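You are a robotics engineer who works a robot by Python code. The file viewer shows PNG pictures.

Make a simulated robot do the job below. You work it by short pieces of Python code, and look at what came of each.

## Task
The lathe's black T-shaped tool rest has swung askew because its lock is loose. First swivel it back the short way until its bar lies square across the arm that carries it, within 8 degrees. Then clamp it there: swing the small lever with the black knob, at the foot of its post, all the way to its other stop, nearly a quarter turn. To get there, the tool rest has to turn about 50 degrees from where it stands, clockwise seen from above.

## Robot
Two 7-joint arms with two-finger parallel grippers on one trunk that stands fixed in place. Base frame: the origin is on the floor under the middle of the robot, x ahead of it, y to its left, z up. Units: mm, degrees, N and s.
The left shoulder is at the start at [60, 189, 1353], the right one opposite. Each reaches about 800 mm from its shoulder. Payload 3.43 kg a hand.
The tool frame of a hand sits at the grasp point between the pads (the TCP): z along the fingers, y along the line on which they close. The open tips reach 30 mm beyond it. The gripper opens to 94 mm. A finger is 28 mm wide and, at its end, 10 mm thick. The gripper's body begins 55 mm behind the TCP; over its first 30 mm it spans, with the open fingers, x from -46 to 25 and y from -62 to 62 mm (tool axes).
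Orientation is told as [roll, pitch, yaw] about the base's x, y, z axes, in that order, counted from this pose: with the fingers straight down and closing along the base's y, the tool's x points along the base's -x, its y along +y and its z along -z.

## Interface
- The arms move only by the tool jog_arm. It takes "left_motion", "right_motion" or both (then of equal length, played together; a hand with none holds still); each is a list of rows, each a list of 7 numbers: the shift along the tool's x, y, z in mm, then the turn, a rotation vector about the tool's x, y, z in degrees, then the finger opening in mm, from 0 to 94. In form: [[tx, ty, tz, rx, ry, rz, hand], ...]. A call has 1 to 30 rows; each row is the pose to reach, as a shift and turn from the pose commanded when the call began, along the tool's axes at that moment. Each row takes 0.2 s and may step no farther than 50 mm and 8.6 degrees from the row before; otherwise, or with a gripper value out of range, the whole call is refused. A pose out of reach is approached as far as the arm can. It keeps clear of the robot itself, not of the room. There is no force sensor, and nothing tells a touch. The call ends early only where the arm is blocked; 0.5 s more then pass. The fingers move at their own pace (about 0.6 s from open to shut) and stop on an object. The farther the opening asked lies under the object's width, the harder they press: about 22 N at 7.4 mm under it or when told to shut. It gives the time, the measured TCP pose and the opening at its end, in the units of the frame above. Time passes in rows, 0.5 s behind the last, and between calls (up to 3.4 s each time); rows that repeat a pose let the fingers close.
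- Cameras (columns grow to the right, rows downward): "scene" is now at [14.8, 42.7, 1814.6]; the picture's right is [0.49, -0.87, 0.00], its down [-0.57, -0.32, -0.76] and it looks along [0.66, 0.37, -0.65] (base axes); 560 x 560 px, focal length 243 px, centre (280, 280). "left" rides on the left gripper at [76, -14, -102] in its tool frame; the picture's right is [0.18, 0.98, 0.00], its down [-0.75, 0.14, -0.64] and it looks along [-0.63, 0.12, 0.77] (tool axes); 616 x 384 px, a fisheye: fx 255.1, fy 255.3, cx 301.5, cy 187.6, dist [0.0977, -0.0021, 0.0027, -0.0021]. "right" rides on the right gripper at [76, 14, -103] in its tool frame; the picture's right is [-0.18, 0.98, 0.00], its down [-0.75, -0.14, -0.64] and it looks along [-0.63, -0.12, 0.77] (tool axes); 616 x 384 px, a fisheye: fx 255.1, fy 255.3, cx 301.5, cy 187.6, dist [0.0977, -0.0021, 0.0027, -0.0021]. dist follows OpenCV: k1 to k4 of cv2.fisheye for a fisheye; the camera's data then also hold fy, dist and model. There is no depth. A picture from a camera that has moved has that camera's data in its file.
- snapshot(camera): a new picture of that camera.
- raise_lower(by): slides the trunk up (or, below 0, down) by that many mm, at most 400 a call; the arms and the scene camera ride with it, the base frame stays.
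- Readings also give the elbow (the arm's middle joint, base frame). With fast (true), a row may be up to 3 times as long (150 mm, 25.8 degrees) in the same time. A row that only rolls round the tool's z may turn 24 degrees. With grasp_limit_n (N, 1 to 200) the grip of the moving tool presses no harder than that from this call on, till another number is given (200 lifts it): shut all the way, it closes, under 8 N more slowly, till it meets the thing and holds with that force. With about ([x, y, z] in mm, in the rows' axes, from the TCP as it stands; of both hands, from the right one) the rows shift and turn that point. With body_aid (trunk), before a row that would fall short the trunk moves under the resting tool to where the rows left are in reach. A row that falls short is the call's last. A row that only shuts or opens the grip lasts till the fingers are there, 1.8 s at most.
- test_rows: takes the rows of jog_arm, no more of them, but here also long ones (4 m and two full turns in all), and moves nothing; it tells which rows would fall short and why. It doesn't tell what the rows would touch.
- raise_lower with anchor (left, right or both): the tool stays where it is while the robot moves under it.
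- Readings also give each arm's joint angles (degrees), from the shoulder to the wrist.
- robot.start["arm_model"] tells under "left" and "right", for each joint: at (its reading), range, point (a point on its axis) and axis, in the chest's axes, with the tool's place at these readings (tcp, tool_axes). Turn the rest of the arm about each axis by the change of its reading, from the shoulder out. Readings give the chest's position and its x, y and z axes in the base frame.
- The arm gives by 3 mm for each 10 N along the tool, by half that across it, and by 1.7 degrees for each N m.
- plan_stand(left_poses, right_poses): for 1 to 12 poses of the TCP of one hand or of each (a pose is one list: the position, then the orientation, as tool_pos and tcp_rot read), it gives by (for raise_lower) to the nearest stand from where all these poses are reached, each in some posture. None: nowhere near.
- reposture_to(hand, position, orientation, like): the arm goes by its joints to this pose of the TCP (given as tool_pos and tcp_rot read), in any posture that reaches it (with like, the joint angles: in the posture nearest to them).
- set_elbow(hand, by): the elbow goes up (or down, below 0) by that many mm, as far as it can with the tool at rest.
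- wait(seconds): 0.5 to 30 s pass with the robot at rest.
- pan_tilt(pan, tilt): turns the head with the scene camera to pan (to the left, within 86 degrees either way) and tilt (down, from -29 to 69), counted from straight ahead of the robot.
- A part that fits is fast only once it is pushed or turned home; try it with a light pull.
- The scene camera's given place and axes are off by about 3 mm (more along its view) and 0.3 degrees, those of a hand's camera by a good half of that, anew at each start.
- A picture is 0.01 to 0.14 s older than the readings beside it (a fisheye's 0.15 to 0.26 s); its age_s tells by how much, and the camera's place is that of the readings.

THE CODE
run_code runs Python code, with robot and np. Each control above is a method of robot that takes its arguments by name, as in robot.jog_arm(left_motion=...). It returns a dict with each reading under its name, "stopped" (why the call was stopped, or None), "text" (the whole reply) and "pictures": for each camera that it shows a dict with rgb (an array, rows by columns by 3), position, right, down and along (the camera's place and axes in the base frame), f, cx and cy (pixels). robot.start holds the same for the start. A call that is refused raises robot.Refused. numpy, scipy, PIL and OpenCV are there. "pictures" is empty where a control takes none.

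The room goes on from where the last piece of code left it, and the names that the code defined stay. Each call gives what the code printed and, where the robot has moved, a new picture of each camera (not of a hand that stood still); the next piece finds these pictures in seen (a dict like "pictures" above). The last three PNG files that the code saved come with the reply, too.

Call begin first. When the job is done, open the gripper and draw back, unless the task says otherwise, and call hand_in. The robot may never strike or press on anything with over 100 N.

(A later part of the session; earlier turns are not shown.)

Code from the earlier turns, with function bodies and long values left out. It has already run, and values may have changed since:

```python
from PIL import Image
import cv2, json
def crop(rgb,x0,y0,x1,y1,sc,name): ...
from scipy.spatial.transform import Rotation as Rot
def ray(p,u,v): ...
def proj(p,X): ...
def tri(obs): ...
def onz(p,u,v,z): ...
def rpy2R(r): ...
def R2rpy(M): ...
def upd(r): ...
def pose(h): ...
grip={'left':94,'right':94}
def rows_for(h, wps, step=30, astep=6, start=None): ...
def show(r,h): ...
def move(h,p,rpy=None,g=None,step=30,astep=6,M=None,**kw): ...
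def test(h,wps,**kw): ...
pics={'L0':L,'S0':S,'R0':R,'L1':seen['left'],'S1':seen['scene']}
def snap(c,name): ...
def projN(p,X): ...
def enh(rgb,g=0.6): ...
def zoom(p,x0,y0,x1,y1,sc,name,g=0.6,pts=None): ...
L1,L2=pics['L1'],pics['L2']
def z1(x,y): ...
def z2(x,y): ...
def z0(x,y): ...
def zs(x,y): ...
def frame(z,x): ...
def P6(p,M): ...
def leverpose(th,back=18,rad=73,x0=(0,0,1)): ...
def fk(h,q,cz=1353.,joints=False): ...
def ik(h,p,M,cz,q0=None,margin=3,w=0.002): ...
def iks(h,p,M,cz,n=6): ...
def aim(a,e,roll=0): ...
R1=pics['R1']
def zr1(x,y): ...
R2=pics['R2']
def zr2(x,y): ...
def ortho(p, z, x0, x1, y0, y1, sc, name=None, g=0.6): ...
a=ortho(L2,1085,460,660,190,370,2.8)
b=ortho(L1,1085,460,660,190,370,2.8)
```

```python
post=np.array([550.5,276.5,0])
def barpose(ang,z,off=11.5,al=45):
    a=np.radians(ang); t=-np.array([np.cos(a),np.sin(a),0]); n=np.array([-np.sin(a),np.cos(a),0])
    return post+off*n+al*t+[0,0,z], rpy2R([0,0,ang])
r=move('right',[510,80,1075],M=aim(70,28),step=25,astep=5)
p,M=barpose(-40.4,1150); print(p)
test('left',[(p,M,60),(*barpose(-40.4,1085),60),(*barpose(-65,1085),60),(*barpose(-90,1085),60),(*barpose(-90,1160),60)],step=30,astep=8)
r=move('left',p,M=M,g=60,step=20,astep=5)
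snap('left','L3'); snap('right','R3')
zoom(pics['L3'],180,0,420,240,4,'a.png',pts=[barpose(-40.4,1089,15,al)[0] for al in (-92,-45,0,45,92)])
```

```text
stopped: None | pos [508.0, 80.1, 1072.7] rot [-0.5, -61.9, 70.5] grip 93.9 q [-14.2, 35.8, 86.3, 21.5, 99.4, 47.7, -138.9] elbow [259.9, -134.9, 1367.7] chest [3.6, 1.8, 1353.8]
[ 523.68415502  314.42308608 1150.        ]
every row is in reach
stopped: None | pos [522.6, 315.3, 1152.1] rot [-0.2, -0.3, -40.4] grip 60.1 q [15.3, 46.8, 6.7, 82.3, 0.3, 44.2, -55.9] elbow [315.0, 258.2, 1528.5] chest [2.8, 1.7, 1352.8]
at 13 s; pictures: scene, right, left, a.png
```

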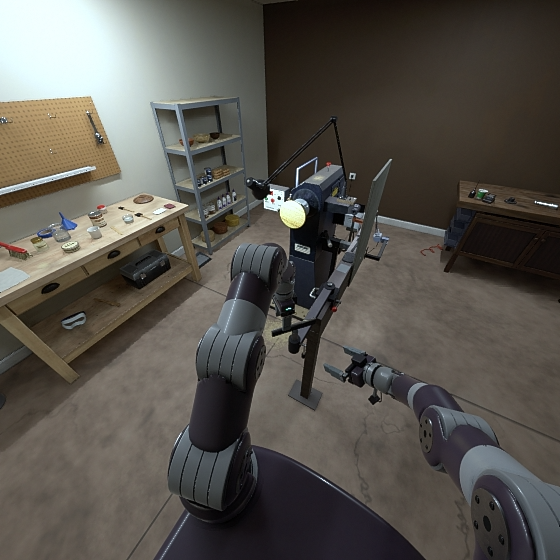

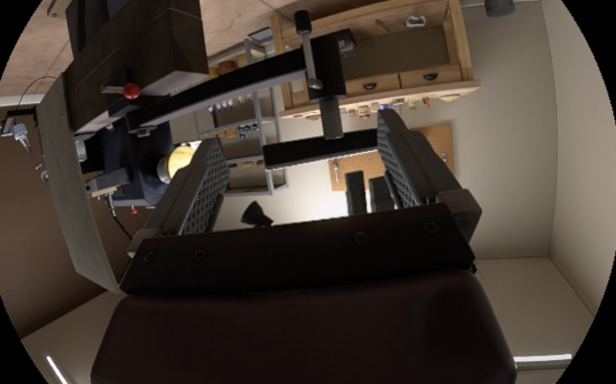

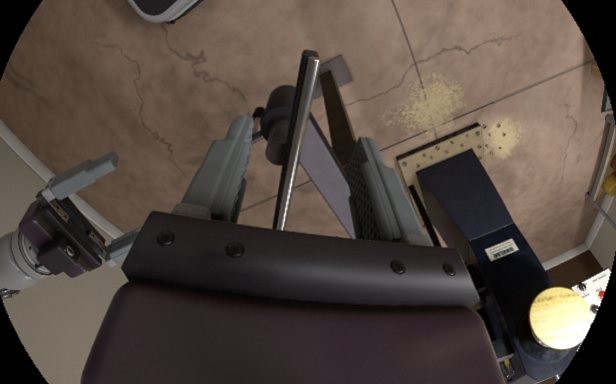

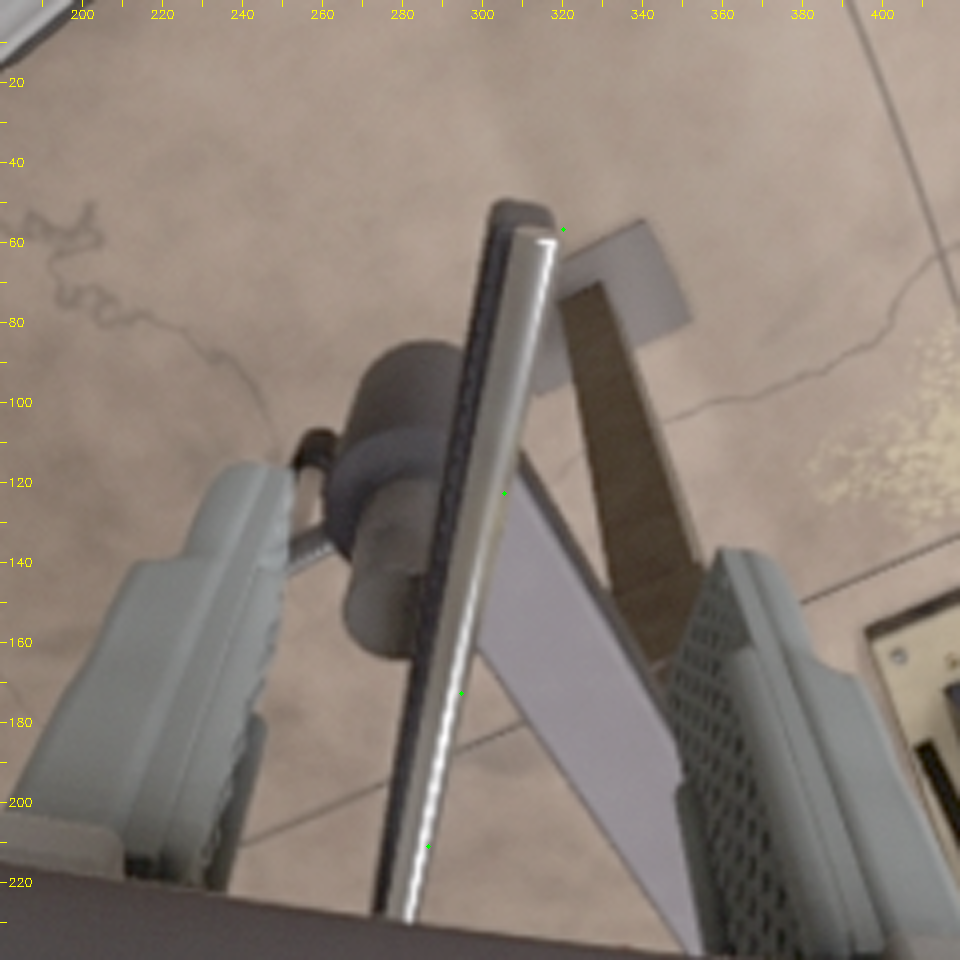

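```python
L3=pics['L3']
def z3(x,y): return (L3,180+x/4-.5,0+y/4-.5)
print('post top',tri([z1(372,338),z2(402,342),z3(390,610)]), tri([z1(372,338),z2(402,342),z3(390,610),zr1(588,660),zr2(592,545)]))
print('left rod end',tri([z1(748,170),z2(738,176),z3(536,232)]))
n=np.array([np.cos(np.radians(49.6)),np.sin(np.radians(49.6)),0]); t=np.array([-n[1],n[0],0])
for nm,x,y,z in[('rodL',514,232,1086),('rodR',558,240,1086),('rodL',390,915,1086),('rodR',417,920,1086),('plate L',492,205,1060),('plate R',550,210,1060),('plateL',372,912,1075),('postL',343,610,1062)]:
    X=onz(*z3(x,y),z); print(nm,X.round(1),round((X-post)@n,1),round((X-post)@t,1))
ortho(L3,1062,480,620,210,350,6,'a.png');
```

```text
post top (array([ 547.4,  277.3, 1066.9]), [0.6, 1.0, 0.4]) (array([ 551.6,  275.8, 1062.7]), [2.8, 2.8, 2.4, 3.7, 3.8])
left rod end (array([ 488.2,  343.9, 1089.6]), [0.7, 0.7, 0.3])
rodL [ 487.4  340.4 1086. ] 7.7 89.5
rodR [ 491.9  345.8 1086. ] 14.8 89.6
rodL [ 613.   235.6 1086. ] 9.3 -74.1
rodR [ 617.9  240.5 1086. ] 16.3 -74.7
plate L [ 486.   337.1 1060. ] 4.4 88.5
plate R [ 491.9  345.9 1060. ] 14.8 89.6
plateL [ 619.9  224.3 1075. ] 5.2 -86.7
postL [ 544.2  265.9 1062. ] -12.1 -2.1
at 13 s; pictures: a.png
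```

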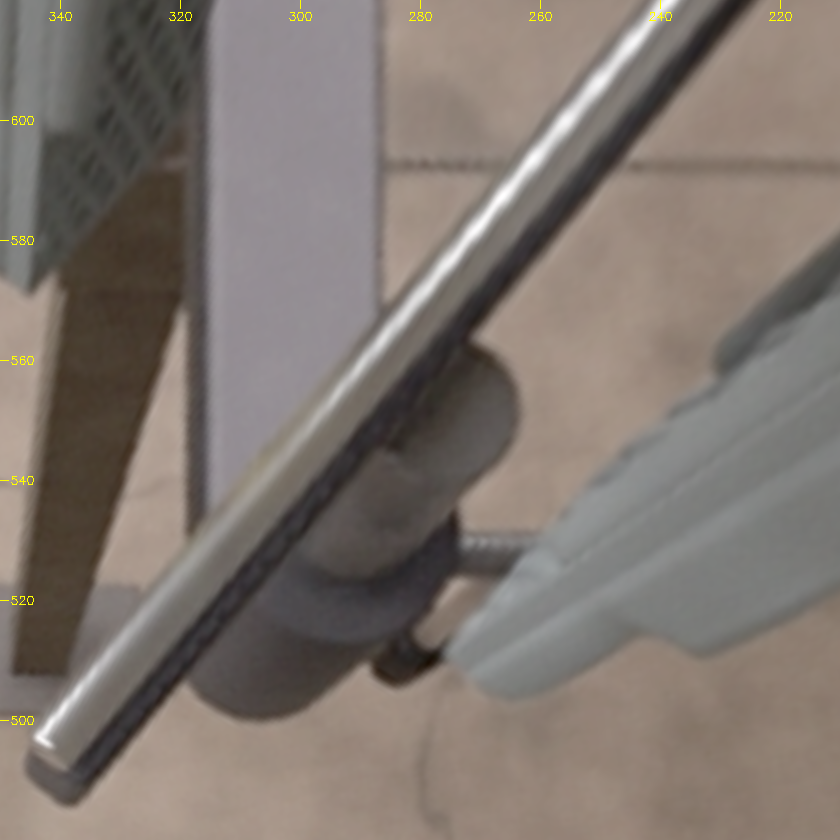

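```python
p,M=barpose(-40.1,1086,10,45)
r=move('left',p,M=M,g=50,step=10)
print(p)
snap('left','L4')
zoom(pics['L4'],180,20,420,260,4,'a.png')
```

```text
stopped: None | pos [522.2, 313.3, 1084.6] rot [0.2, 0.2, -40.4] grip 50.2 q [14.9, 53.9, 9.7, 79.4, -0.5, 36.9, -54.9] elbow [335.0, 263.4, 1487.1] chest [3.1, 1.8, 1352.9]
[ 522.51977326  313.13477735 1086.        ]
at 14 s; pictures: scene, left, a.png
```

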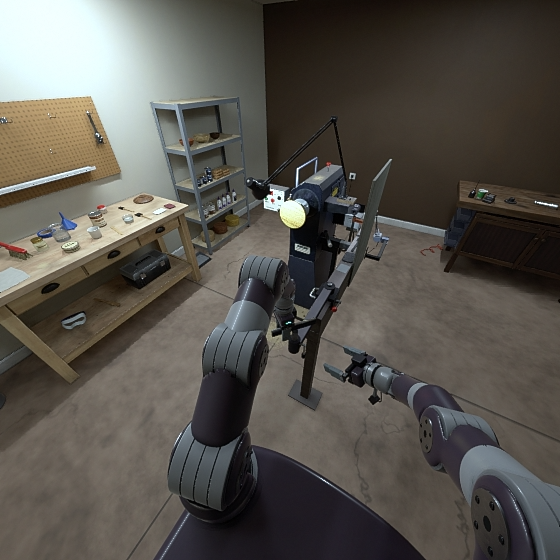

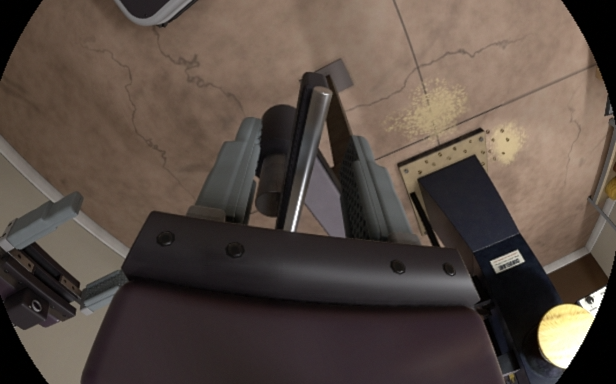

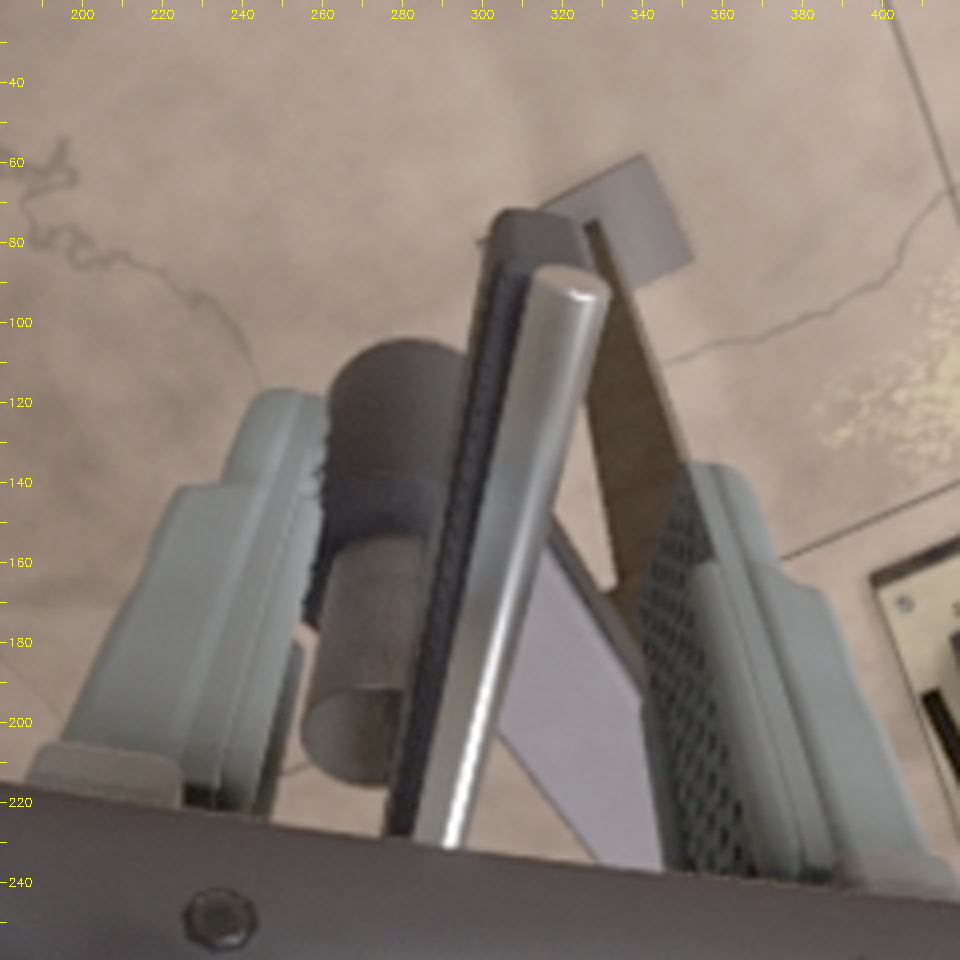

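```python
def setgrip(h,g,n=3,**kw):
    grip[h]=g
    r=upd(robot.jog_arm(**{h+'_motion':[[0,0,0,0,0,0,g]]*n},**kw)); show(r,h); return r
def path(h,wps,step=30,astep=6,**kw):
    rows=rows_for(h,wps,step,astep); assert len(rows)<=30,len(rows)
    grip[h]=wps[-1][2]
    r=upd(robot.jog_arm(**{h+'_motion':rows},**kw)); show(r,h); return r
r=setgrip('left',0,grasp_limit_n=20)
snap('left','L5')
r=path('left',[(*barpose(a,1085,10,45),0) for a in np.linspace(-42,-55,7)])
print(barpose(-55,1085,10,45)[0])
snap('left','L6')
zoom(pics['L5'],180,20,420,260,3,'a.png');zoom(pics['L6'],180,20,420,260,3,'b.png')
```

```text
stopped: None | pos [522.5, 312.5, 1082.5] rot [0.1, 0.2, -40.7] grip 16.6 q [14.9, 53.8, 9.8, 79.5, -0.5, 36.7, -55.1] elbow [334.2, 263.5, 1483.7] chest [2.8, 1.4, 1352.8]
stopped: None | pos [532.5, 318.6, 1083.8] rot [-0.2, 0.2, -54.4] grip 16.7 q [15.3, 56.0, 8.7, 76.2, -0.3, 39.2, -69.5] elbow [338.1, 266.3, 1478.4] chest [2.3, 0.2, 1351.9]
[ 532.88058081  319.09760636 1085.        ]
at 17 s; pictures: scene, left, a.png, b.png
```

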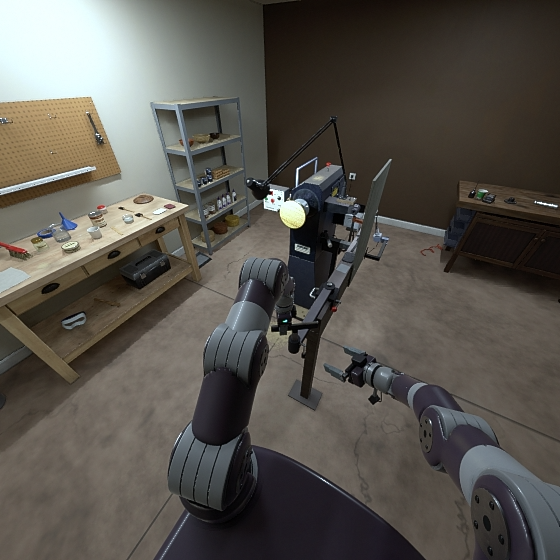

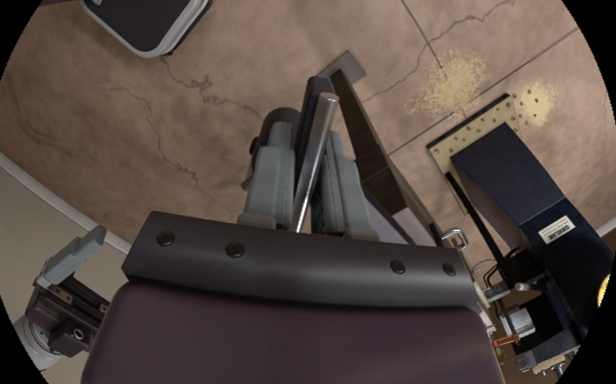

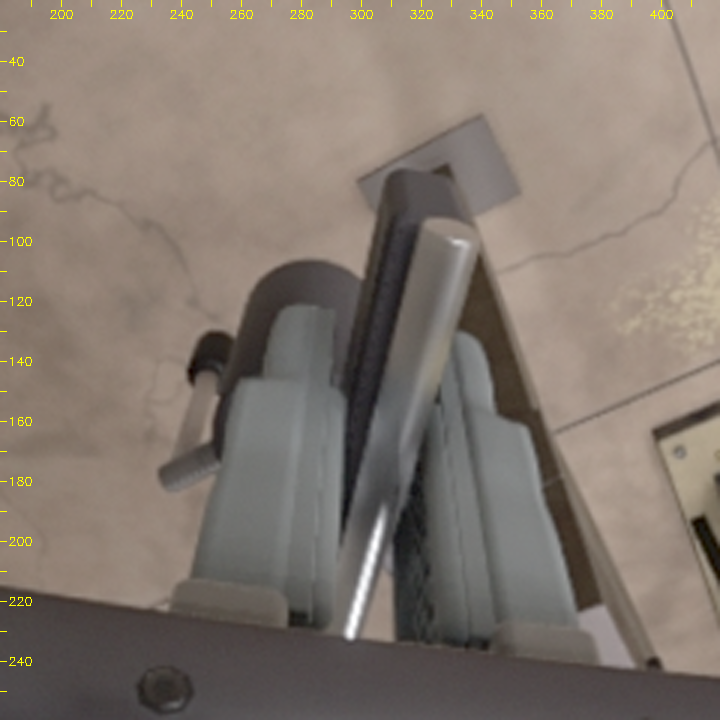

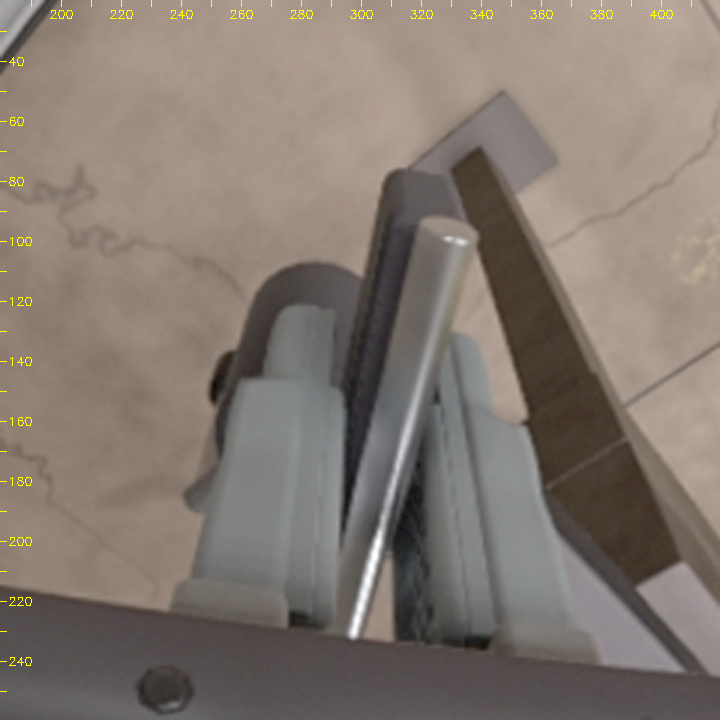

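```python
r=path('left',[(*barpose(a,1084,10,45),0) for a in np.linspace(-57,-90,14)])
print(barpose(-90,1085,10,45)[0])
snap('left','L7'); snap('right','R7')
ortho(pics['L7'],1087,500,620,180,400,4,'a.png');
zoom(pics['R7'],200,0,440,240,3,'b.png')
```

```text
stopped: None | pos [561.0, 321.1, 1083.4] rot [-0.1, 0.2, -90.0] grip 16.7 q [14.8, 61.5, 5.9, 67.8, -0.1, 44.8, -104.6] elbow [350.7, 265.8, 1456.9] chest [2.3, 0.5, 1351.9]
[ 560.5  321.5 1085. ]
at 20 s; pictures: scene, left, a.png, b.png
```

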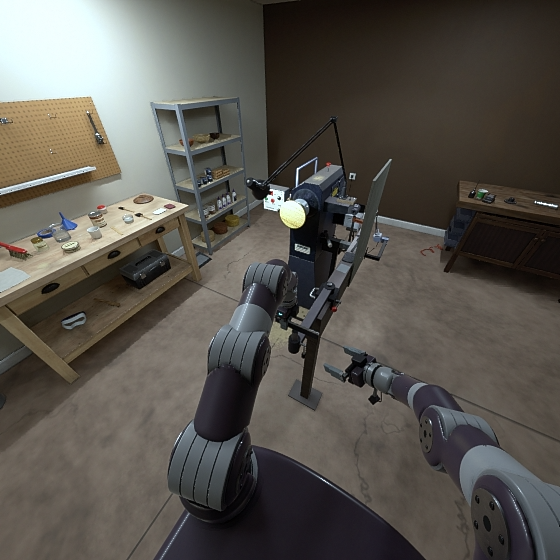

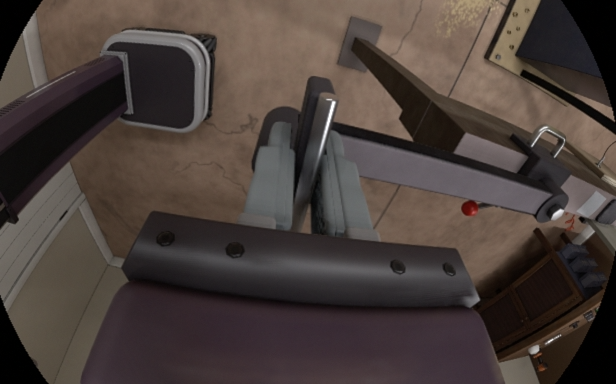

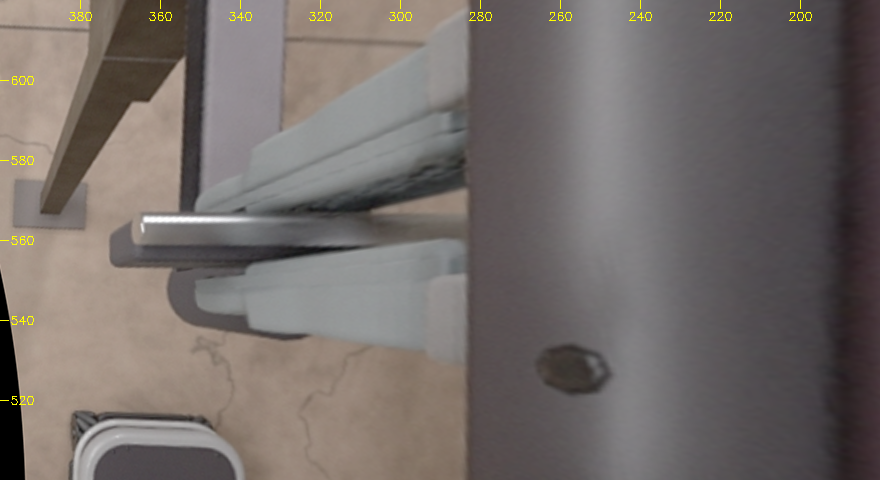

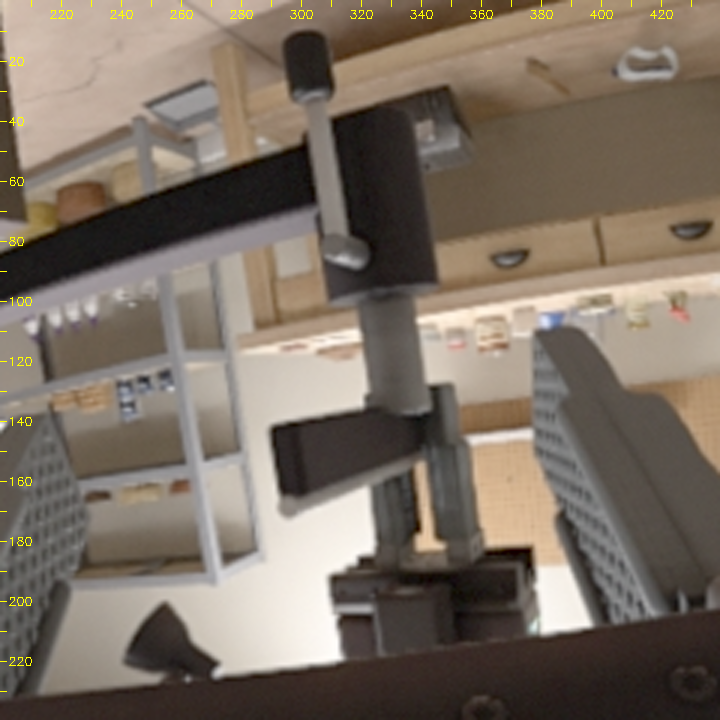

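```python
r=setgrip('left',55,n=3)
p,M=pose('left')
r=path('left',[(p+[0,0,80],M,55),(np.array([555,290,1185]),rpy2R([0,0,-10]),94)],step=15,astep=6)
snap('left','L8')
ortho(pics['L8'],1087,480,720,160,400,4,'a.png');
```

```text
stopped: None | pos [562.6, 323.2, 1088.1] rot [0.3, 0.4, -89.9] grip 54.7 q [14.8, 61.2, 5.7, 67.7, -0.3, 44.9, -104.6] elbow [349.2, 263.2, 1464.0] chest [2.9, 1.5, 1352.5]
stopped: None | pos [554.5, 290.2, 1185.0] rot [-0.2, 0.2, -10.0] grip 94.0 q [11.5, 48.1, 5.1, 73.7, 0.2, 53.2, -21.6] elbow [320.5, 241.0, 1526.7] chest [2.8, 1.2, 1352.4]
at 26 s; pictures: scene, left, a.png
```

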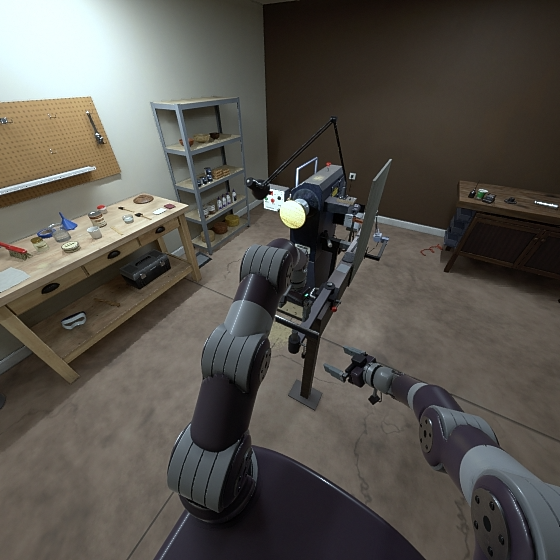

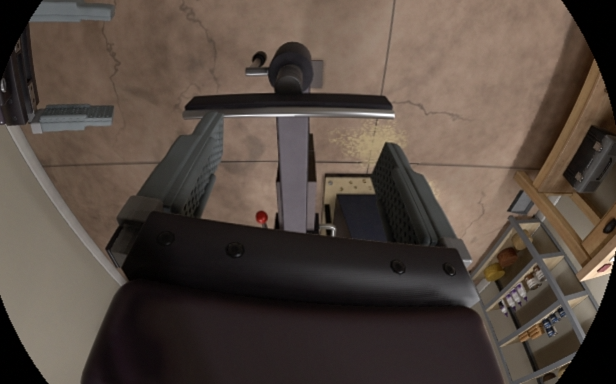

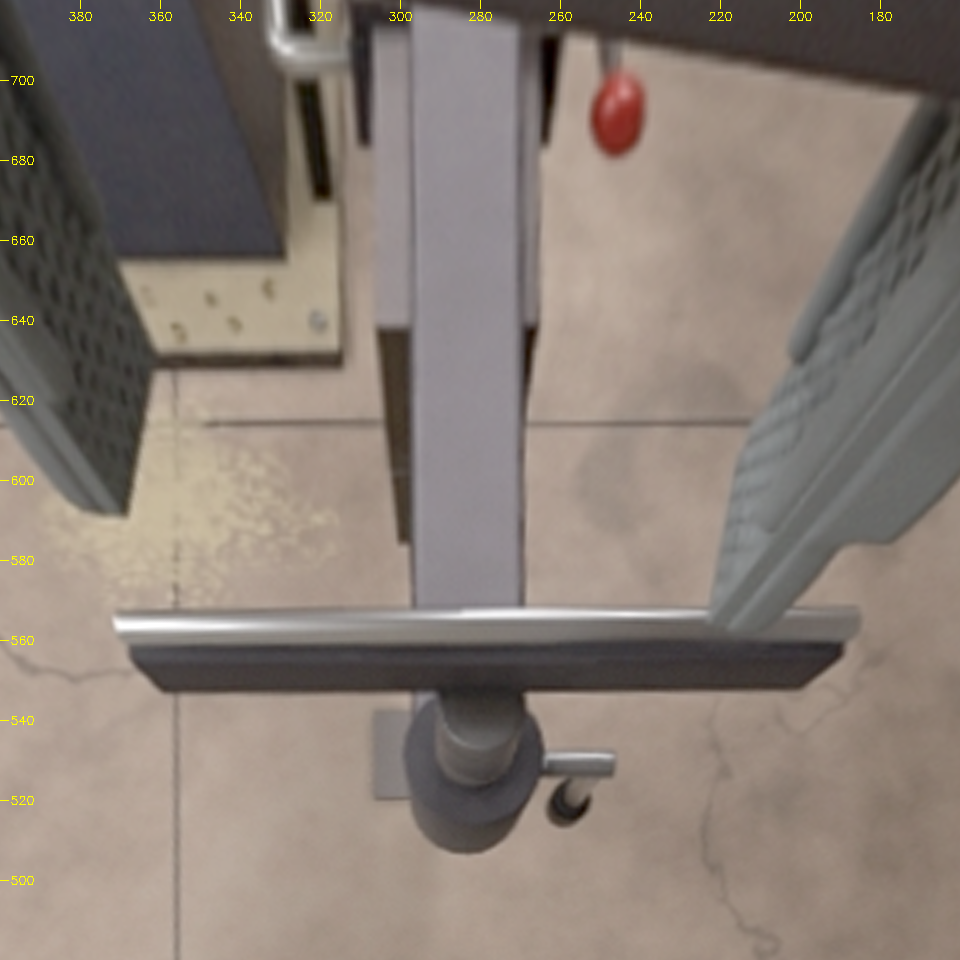

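```python
R7=pics['R7'];L8=pics['L8']
def zr7(x,y): return (R7,200+x/3-.5,0+y/3-.5)
print('knob bottom',tri([zr7(305,38),zr1(452,126),z2(312,208),z1(273,135)]))
print('knob top',tri([zr7(312,96),zr1(461,206),zr2(446,30),z2(307,224),z1(265,156)]))
print('stud end',tri([zr7(335,245),zr1(492,424),zr2(487,277),z1(210,217),z2(262,260)]))
piv=np.array([551.5,231,999.])
def leverpose(th,a=70,back=14,rad=72,up=1):
    Q=Rot.from_rotvec([0,np.radians(th),0]).as_matrix()
    z=np.array([np.cos(np.radians(a)),np.sin(np.radians(a)),0])
    return piv+Q@(np.array([0,0,-rad])-back*z), Q@frame(z,[0,0,up])
for a in (90,70,55):
  for cz in (1200,1100,1000):
    q=np.array([-22,60,10,61,-76,-73,-130.]); out=[]
    for th in (-85,-45,-15,0,45,90):
        q_,e=ik('right',*leverpose(th,a),cz,q); out.append((th,list(map(int,q_)) if e<1 else round(e)))
    print(a,cz,out)
```

```text
knob bottom (array([551.4, 230.7, 915.9]), [1.8, 3.0, 3.0, 1.8])
knob top (array([553.1, 232.1, 939.2]), [1.6, 2.9, 2.5, 3.5, 3.3])
stud end (array([552.3, 227.1, 999.4]), [1.6, 2.0, 3.0, 2.6, 2.8])
90 1200 [(-85, 69), (-45, 27), (-15, 13), (0, 2), (45, [-24, 86, 10, 52, -68, -77, -105]), (90, [-25, 72, 12, 67, -66, -78, -65])]
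90 1100 [(-85, 39), (-45, 3), (-15, [-21, 86, 4, 38, -76, -73, -146]), (0, [-22, 80, 8, 46, -73, -74, -137]), (45, [-24, 66, 13, 66, -69, -76, -104]), (90, [-25, 56, 12, 79, -67, -76, -60])]
90 1000 [(-85, 13), (-45, [-20, 78, 0, 35, -81, -71, -160]), (-15, [-21, 68, 7, 50, -76, -72, -143]), (0, [-22, 64, 9, 57, -74, -73, -133]), (45, [-24, 52, 12, 75, -70, -74, -97]), (90, [-25, 44, 9, 84, -70, -73, -51])]
70 1200 [(-85, 109), (-45, 23), (-15, [-26, 95, 10, 38, -48, -70, -168]), (0, [-27, 85, 15, 49, -46, -69, -159]), (45, [-28, 67, 19, 71, -53, -61, -118]), (90, [-26, 62, 10, 76, -77, -59, -57])]
70 1100 [(-85, 79), (-45, 8), (-15, [-26, 69, 24, 51, -47, -70, -168]), (0, [-27, 65, 20, 64, -46, -68, -158]), (45, [-28, 51, 18, 82, -56, -58, -112]), (90, [-26, 49, 8, 83, -82, -57, -47])]
70 1000 [(-85, 50), (-45, 6), (-15, [-26, 54, 19, 66, -48, -68, -166]), (0, [-27, 49, 19, 74, -48, -64, -153]), (45, [-28, 39, 13, 88, -62, -52, -102]), (90, [-26, 39, 3, 84, -90, -56, -33])]
55 1200 [(-85, 139), (-45, 46), (-15, 12), (0, [-33, 72, 42, 37, -24, -64, -168]), (45, [-34, 58, 21, 79, -36, -48, -127]), (90, [-29, 58, 6, 78, -91, -45, -42])]
55 1100 [(-85, 108), (-45, 27), (-15, 6), (0, [-33, 52, 42, 57, -24, -64, -168]), (45, [-34, 43, 19, 88, -41, -42, -120]), (90, [-29, 47, 3, 82, -101, -46, -28])]
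55 1000 [(-85, 81), (-45, 41), (-15, [-31, 34, 76, 18, -30, -52, -168]), (0, [-33, 45, 21, 83, -24, -62, -167]), (45, [-34, 32, 13, 93, -52, -34, -106]), (90, [-29, 39, 0, 78, -113, -50, -10])]
at 26 s; pictures: none, as the robot has not moved
```

```python
piv=np.array([552,231,999.])
r=move('left',[340,390,1290],[0,0,-20],step=30)
test('right',[([450,-80,1200],aim(55,35),94)],step=30,astep=6)
r=move('right',[450,-80,1200],M=aim(55,35),step=30)
Mg=leverpose(0,85)[1]
q,e=ik('right',np.array([500,-30,1230.]),Mg,1353,[-40,60,10,61,-76,-73,-140.]); print(q.round(),e, R2rpy(Mg))
```

```text
stopped: None | pos [338.8, 389.6, 1284.4] rot [-0.1, -0.4, -20.2] grip 94.0 q [36.0, 9.6, 11.2, 110.9, 0.5, 48.1, -56.6] elbow [153.0, 256.5, 1645.3] chest [2.8, 0.9, 1352.5]
every row is in reach
stopped: None | pos [449.5, -78.4, 1199.2] rot [0.1, -54.8, 54.5] grip 93.9 q [5.3, -10.7, 82.0, 80.0, 96.7, 45.5, -144.3] elbow [192.2, -203.9, 1535.4] chest [2.2, 0.2, 1363.3]
[   6.   51.   24.   82.  -91.  -90. -156.] 6.226472736965765e-05 [95. 90.  0.]
at 30 s; pictures: scene, right, left
```

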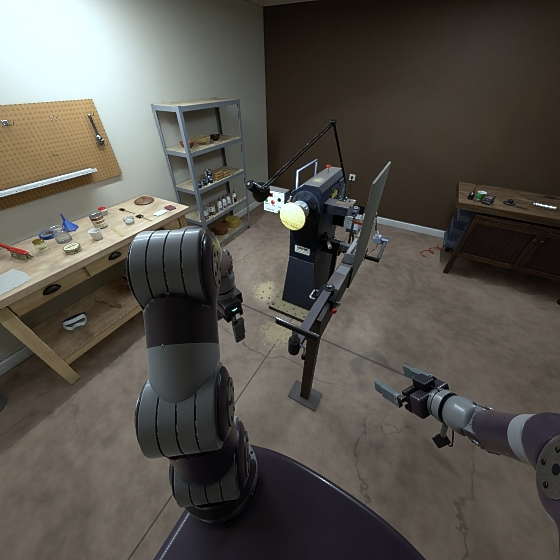

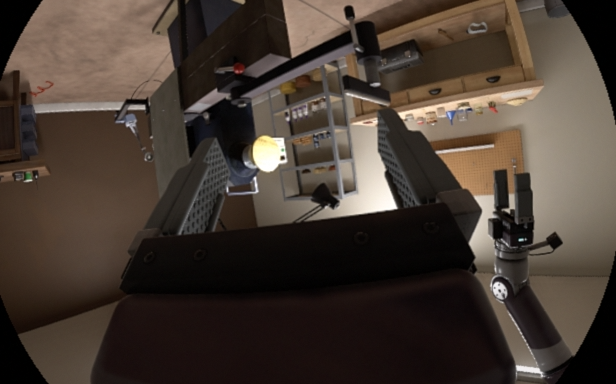

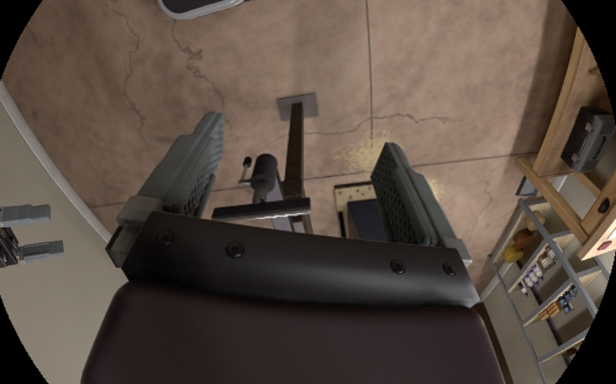

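```python
r=upd(robot.reposture_to(hand='right',position=[500,-30,1230],orientation=[float(v) for v in R2rpy(Mg)],like=[6,51,24,82,-91,-90,-156])); show(r,'right')
print(pose('right')[1].round(3)); print(Mg.round(3))
```

```text
stopped: None | pos [499.6, -30.4, 1229.5] rot [-71.7, 89.7, -167.0] grip 93.9 q [6.2, 42.3, 48.8, 61.0, -90.9, -90.4, -152.0] elbow [325.4, -217.6, 1452.8] chest [2.1, 0.8, 1373.8]
[[ 0.005  0.996  0.092]
 [ 0.001 -0.092  0.996]
 [ 1.    -0.005 -0.002]]
[[ 0.     0.996  0.087]
 [ 0.    -0.087  0.996]
 [ 1.     0.     0.   ]]
at 34 s; pictures: scene, right
```

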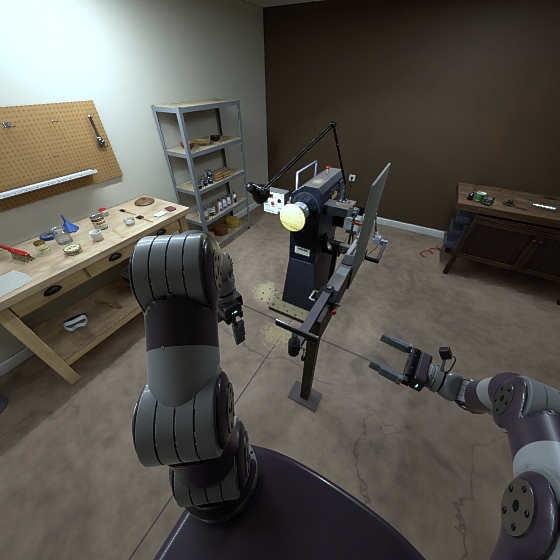

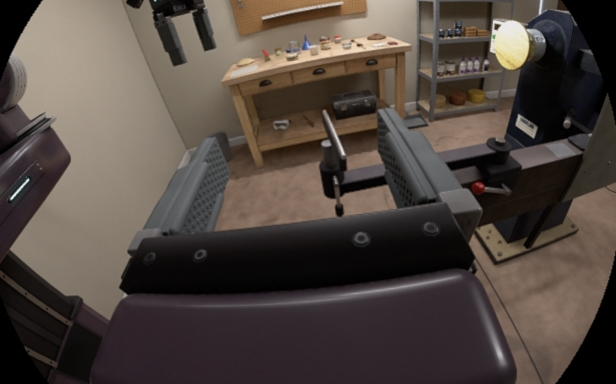

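```python
r=upd(robot.raise_lower(by=-310)); show(r,'right'); show(r,'left')
p,M=leverpose(0,85,back=100)
wps=[(p,M,50),(*leverpose(0,85),50)]+[(*leverpose(t,85),50) for t in (15,30,45,60,75,92)]
test('right',wps,step=60,astep=16)
r=move('right',p,M=M,g=50,step=20)
snap('right','R9'); snap('left','L9')
zoom(pics['R9'],200,0,440,240,4,'a.png',pts=[piv,piv+[0,0,-60],piv+[0,0,-83]])
```

```text
stopped: None | pos [500.6, -30.3, 921.2] rot [-60.4, 89.7, -155.7] grip 93.9 q [6.3, 42.3, 49.1, 60.6, -90.9, -90.4, -151.9] elbow [322.4, -218.7, 1145.1] chest [2.0, 1.1, 1063.8]
stopped: None | pos [338.4, 388.7, 976.4] rot [-0.1, -0.3, -20.1] grip 94.0 q [36.0, 1.9, 30.0, 100.9, 0.5, 47.0, -56.5] elbow [155.8, 260.4, 1341.0] chest [2.0, 1.1, 1063.8]
every row is in reach
stopped: None | pos [541.3, 132.9, 926.4] rot [135.9, 89.8, 41.2] grip 49.8 q [-14.1, 52.7, 40.3, 48.8, -74.9, -78.6, -143.5] elbow [334.6, -119.0, 1120.6] chest [2.2, 0.7, 1064.7]
at 41 s; pictures: scene, right, left, a.png
```

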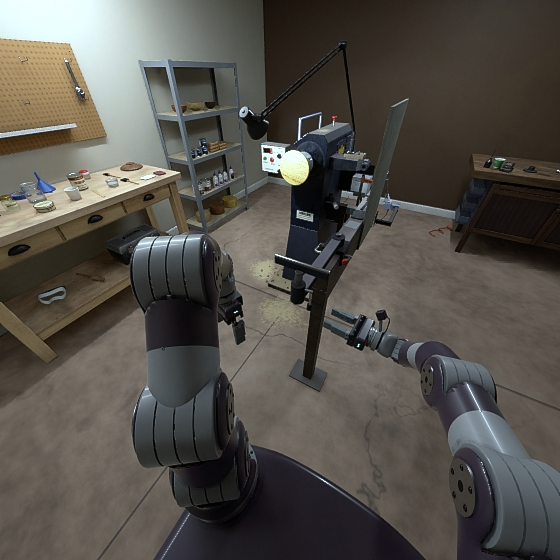

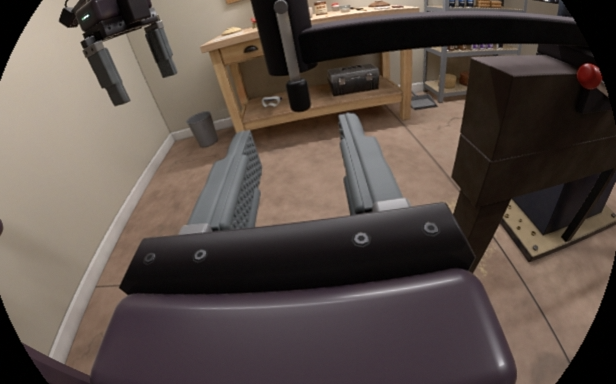

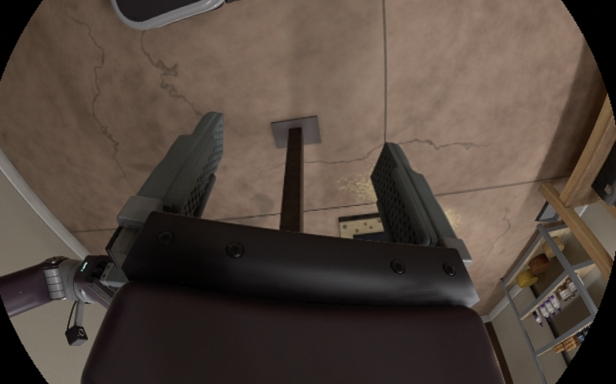

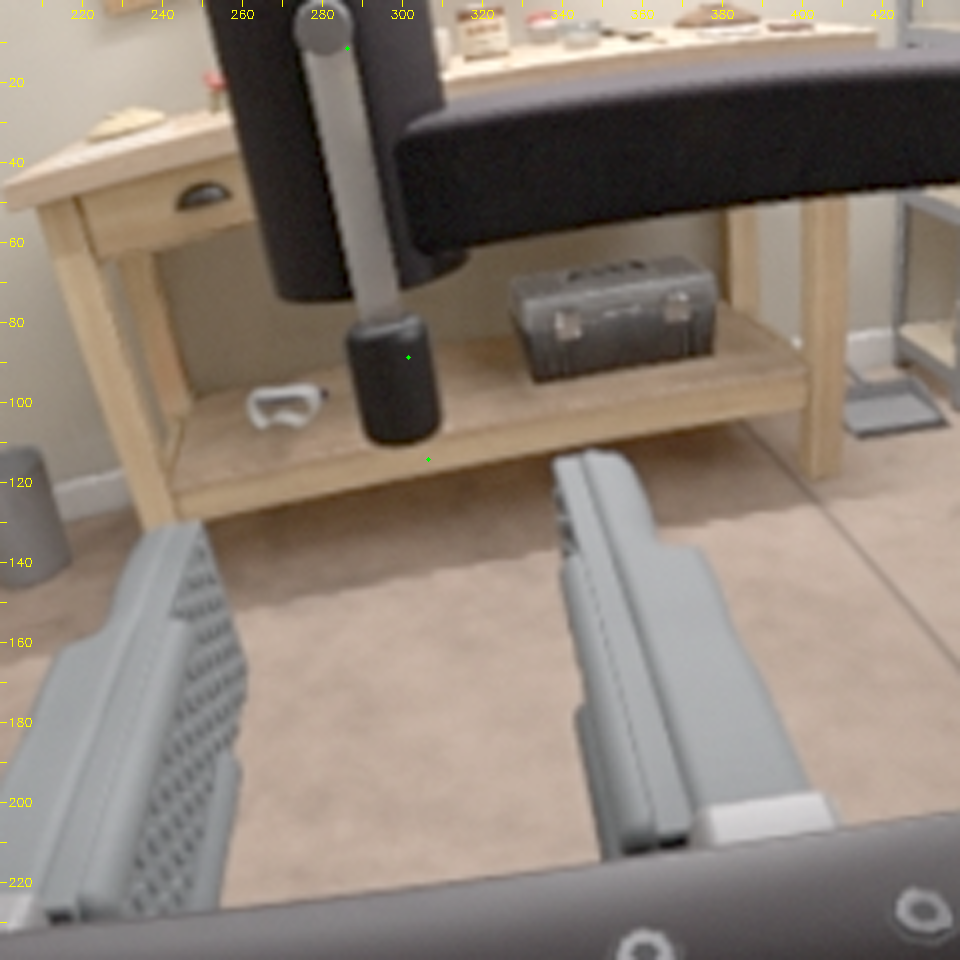

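```python
R9=pics['R9']
def zr9(x,y): return (R9,200+x/4-.5,0+y/4-.5)
def ony(p,u,v,y):
    o,d=ray(p,u,v); return (o+d*(y-o[1])/d[1]).round(1)
print('stud end',ony(*zr9(323,32),227),'knob top',ony(*zr9(387,324),231),'knob bot',ony(*zr9(404,428),231))
print('knob w',ony(*zr9(352,380),231),ony(*zr9(436,366),231))
for a,e,p in[(-25,30,(400,340,1010)),(-35,30,(420,360,1010))]:
    test('left',[(p,aim(a,e),94)],step=30,astep=6)
r=move('left',(410,345,1010),M=aim(-30,30),astep=5)
snap('left','L10')
zoom(pics['L10'],160,0,400,240,4,'a.png',pts=[piv,piv+[0,0,-60],piv+[0,0,-83]])
```

```text
stud end [ 548.3  227.  1002.7] knob top [549.  231.  946.6] knob bot [548.2 231.  924.1]
knob w [539.8 231.  936.7] [557. 231. 936.]
left hand would fall short: row 10 (row 10: joint 6 at its end (1 is at the shoulder); short by 4.0 mm and 3.0 degrees; another posture of the arm reaches the last pose; with body_aid the robot looks for a place from which the rows are in reach)
left hand would fall short: row 10, 11 (row 10: joint 6 at its end (1 is at the shoulder); short by 7.0 mm and 5.0 degrees; another posture of the arm reaches the last pose; with body_aid the robot looks for a place from which the rows are in reach)
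stopped: None | pos [403.5, 347.8, 1004.4] rot [-0.3, -54.6, -28.7] grip 94.0 q [50.8, 0.5, 44.1, 103.7, 77.3, 55.5, -141.0] elbow [148.7, 294.5, 1337.7] chest [1.4, 0.1, 1089.4]
at 44 s; pictures: scene, left, a.png
```

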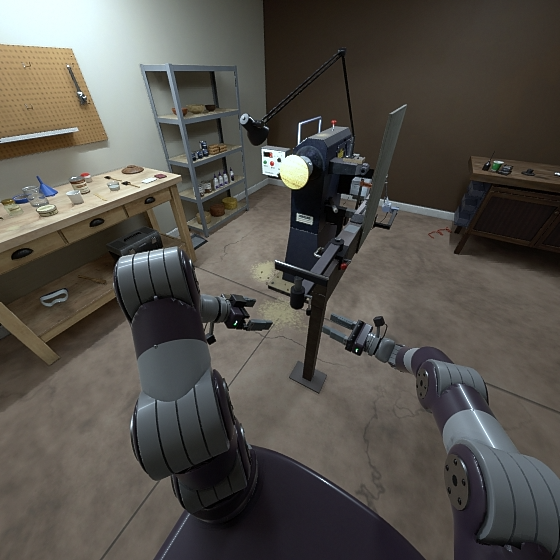

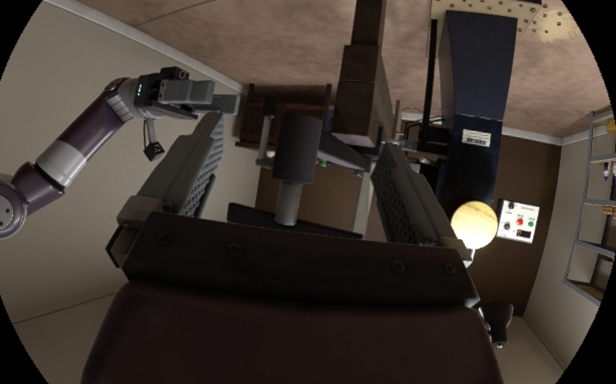

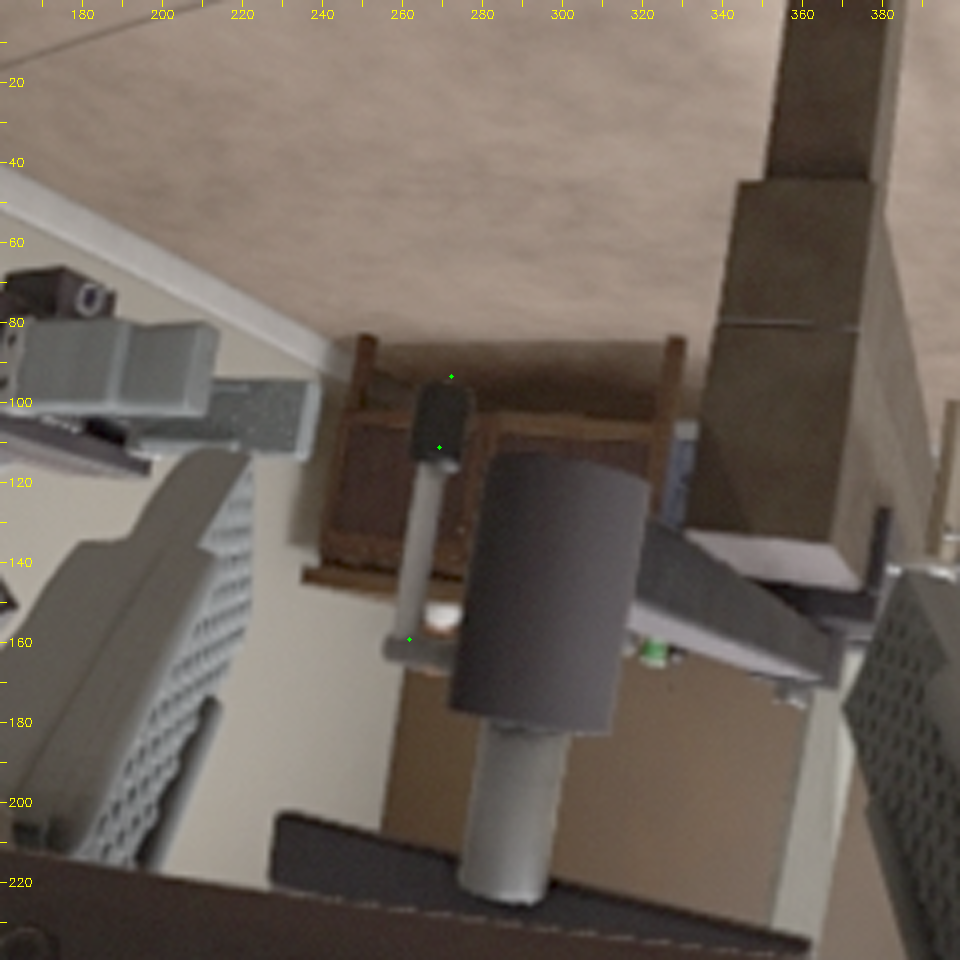

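```python
piv=np.array([549.5,230.5,1002.])
LP=lambda th:leverpose(th,85,back=17,rad=71)
p,M=LP(0); print(p)
r=move('right',p,M=M,g=44,step=10)
snap('right','R11'); snap('left','L11')
zoom(pics['R11'],200,0,440,240,3,'a.png',pts=[piv,piv+[0,0,-58],piv+[0,0,-82]])
zoom(pics['L11'],160,0,400,240,3,'b.png',pts=[piv,piv+[0,0,-58],piv+[0,0,-82]])
```

```text
[548.01835237 213.56469013 931.        ]
stopped: None | pos [547.9, 214.4, 931.1] rot [136.6, 89.8, 41.7] grip 43.9 q [-22.8, 64.6, 32.7, 38.8, -69.3, -71.4, -139.7] elbow [331.8, -78.2, 1100.4] chest [1.6, 0.6, 1089.4]
at 46 s; pictures: scene, right, a.png, b.png
```

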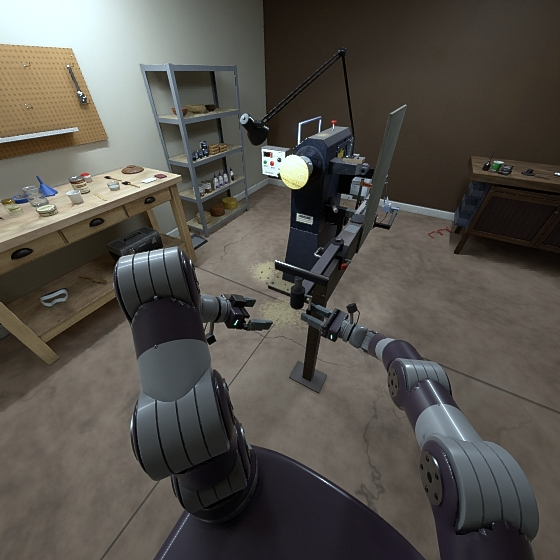

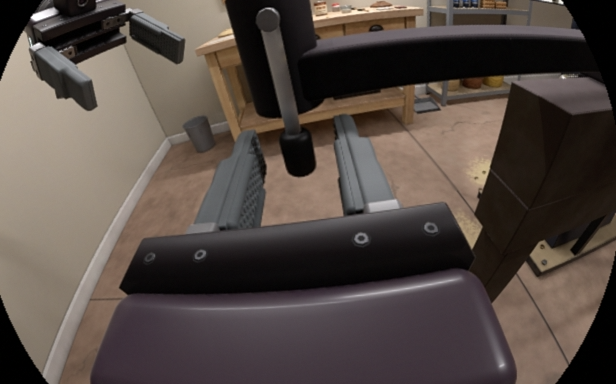

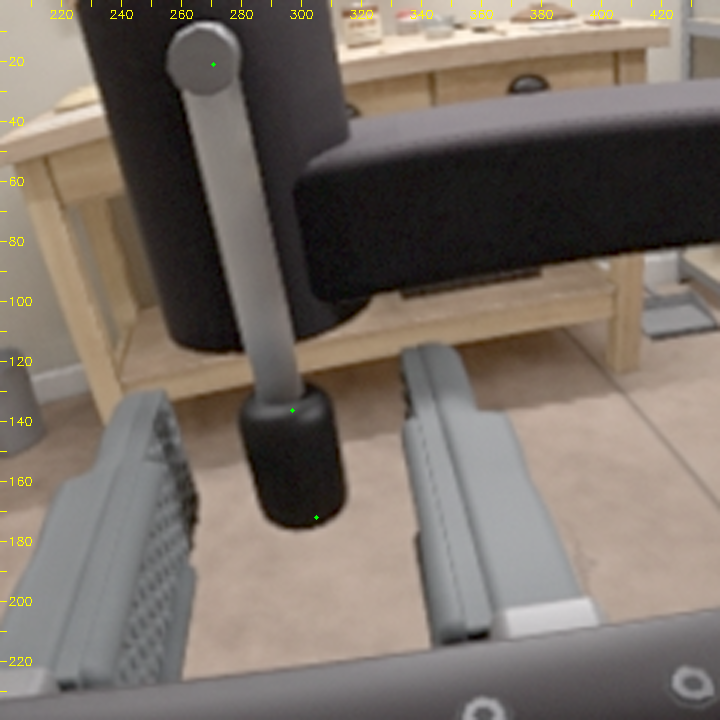

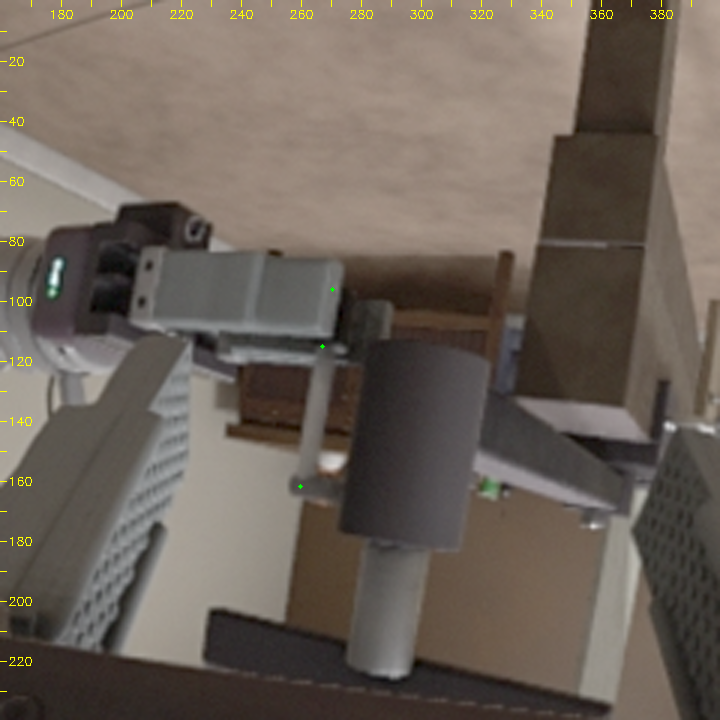

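```python
r=setgrip('right',0,grasp_limit_n=20)
snap('right','R12')
cur={'th':0}
def swing(th,g=0,d=2.5):
    t0=cur['th']; n=int(np.ceil(abs(th-t0)/d))
    wps=[(*LP(t),g) for t in np.linspace(t0,th,n+1)[1:]]
    rows=rows_for('right',wps,30,8,start=LP(t0))
    r=upd(robot.jog_arm(right_motion=rows)); show(r,'right'); cur['th']=th; grip['right']=g
    p,M=pose('right'); pe,Me=LP(th)
    print('err (tool axes)',(Me.T@(p-pe)).round(1),'rot err',np.degrees(Rot.from_matrix(Me.T@M).as_rotvec()).round(1))
    return r
def leverang(pic,uv_stud,uv_knob):
    a=ony(pic,*uv_stud,226.5); b=ony(pic,*uv_knob,230.5); d=b-a
    return a,b,np.degrees(np.arctan2(-d[0],-d[2]))
r=swing(8,d=2)
snap('right','R13')
zoom(pics['R12'],200,0,440,240,3,'a.png');zoom(pics['R13'],200,0,440,240,3,'b.png')
```

```text
stopped: None | pos [547.6, 214.9, 930.8] rot [-65.6, 90.0, -160.2] grip 17.2 q [-22.8, 64.6, 32.6, 38.7, -69.4, -71.3, -139.5] elbow [331.8, -78.2, 1100.4] chest [2.3, 1.2, 1089.3]
stopped: None | pos [538.9, 213.9, 931.3] rot [-84.7, 82.1, -179.4] grip 17.2 q [-23.2, 61.6, 34.1, 42.5, -68.8, -71.3, -133.8] elbow [327.7, -73.8, 1114.4] chest [3.0, 1.6, 1090.1]
err (tool axes) [-0.5  0.8  0.4] rot err [ 0.3 -0.1 -0.1]
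at 49 s; pictures: scene, right, a.png, b.png
```

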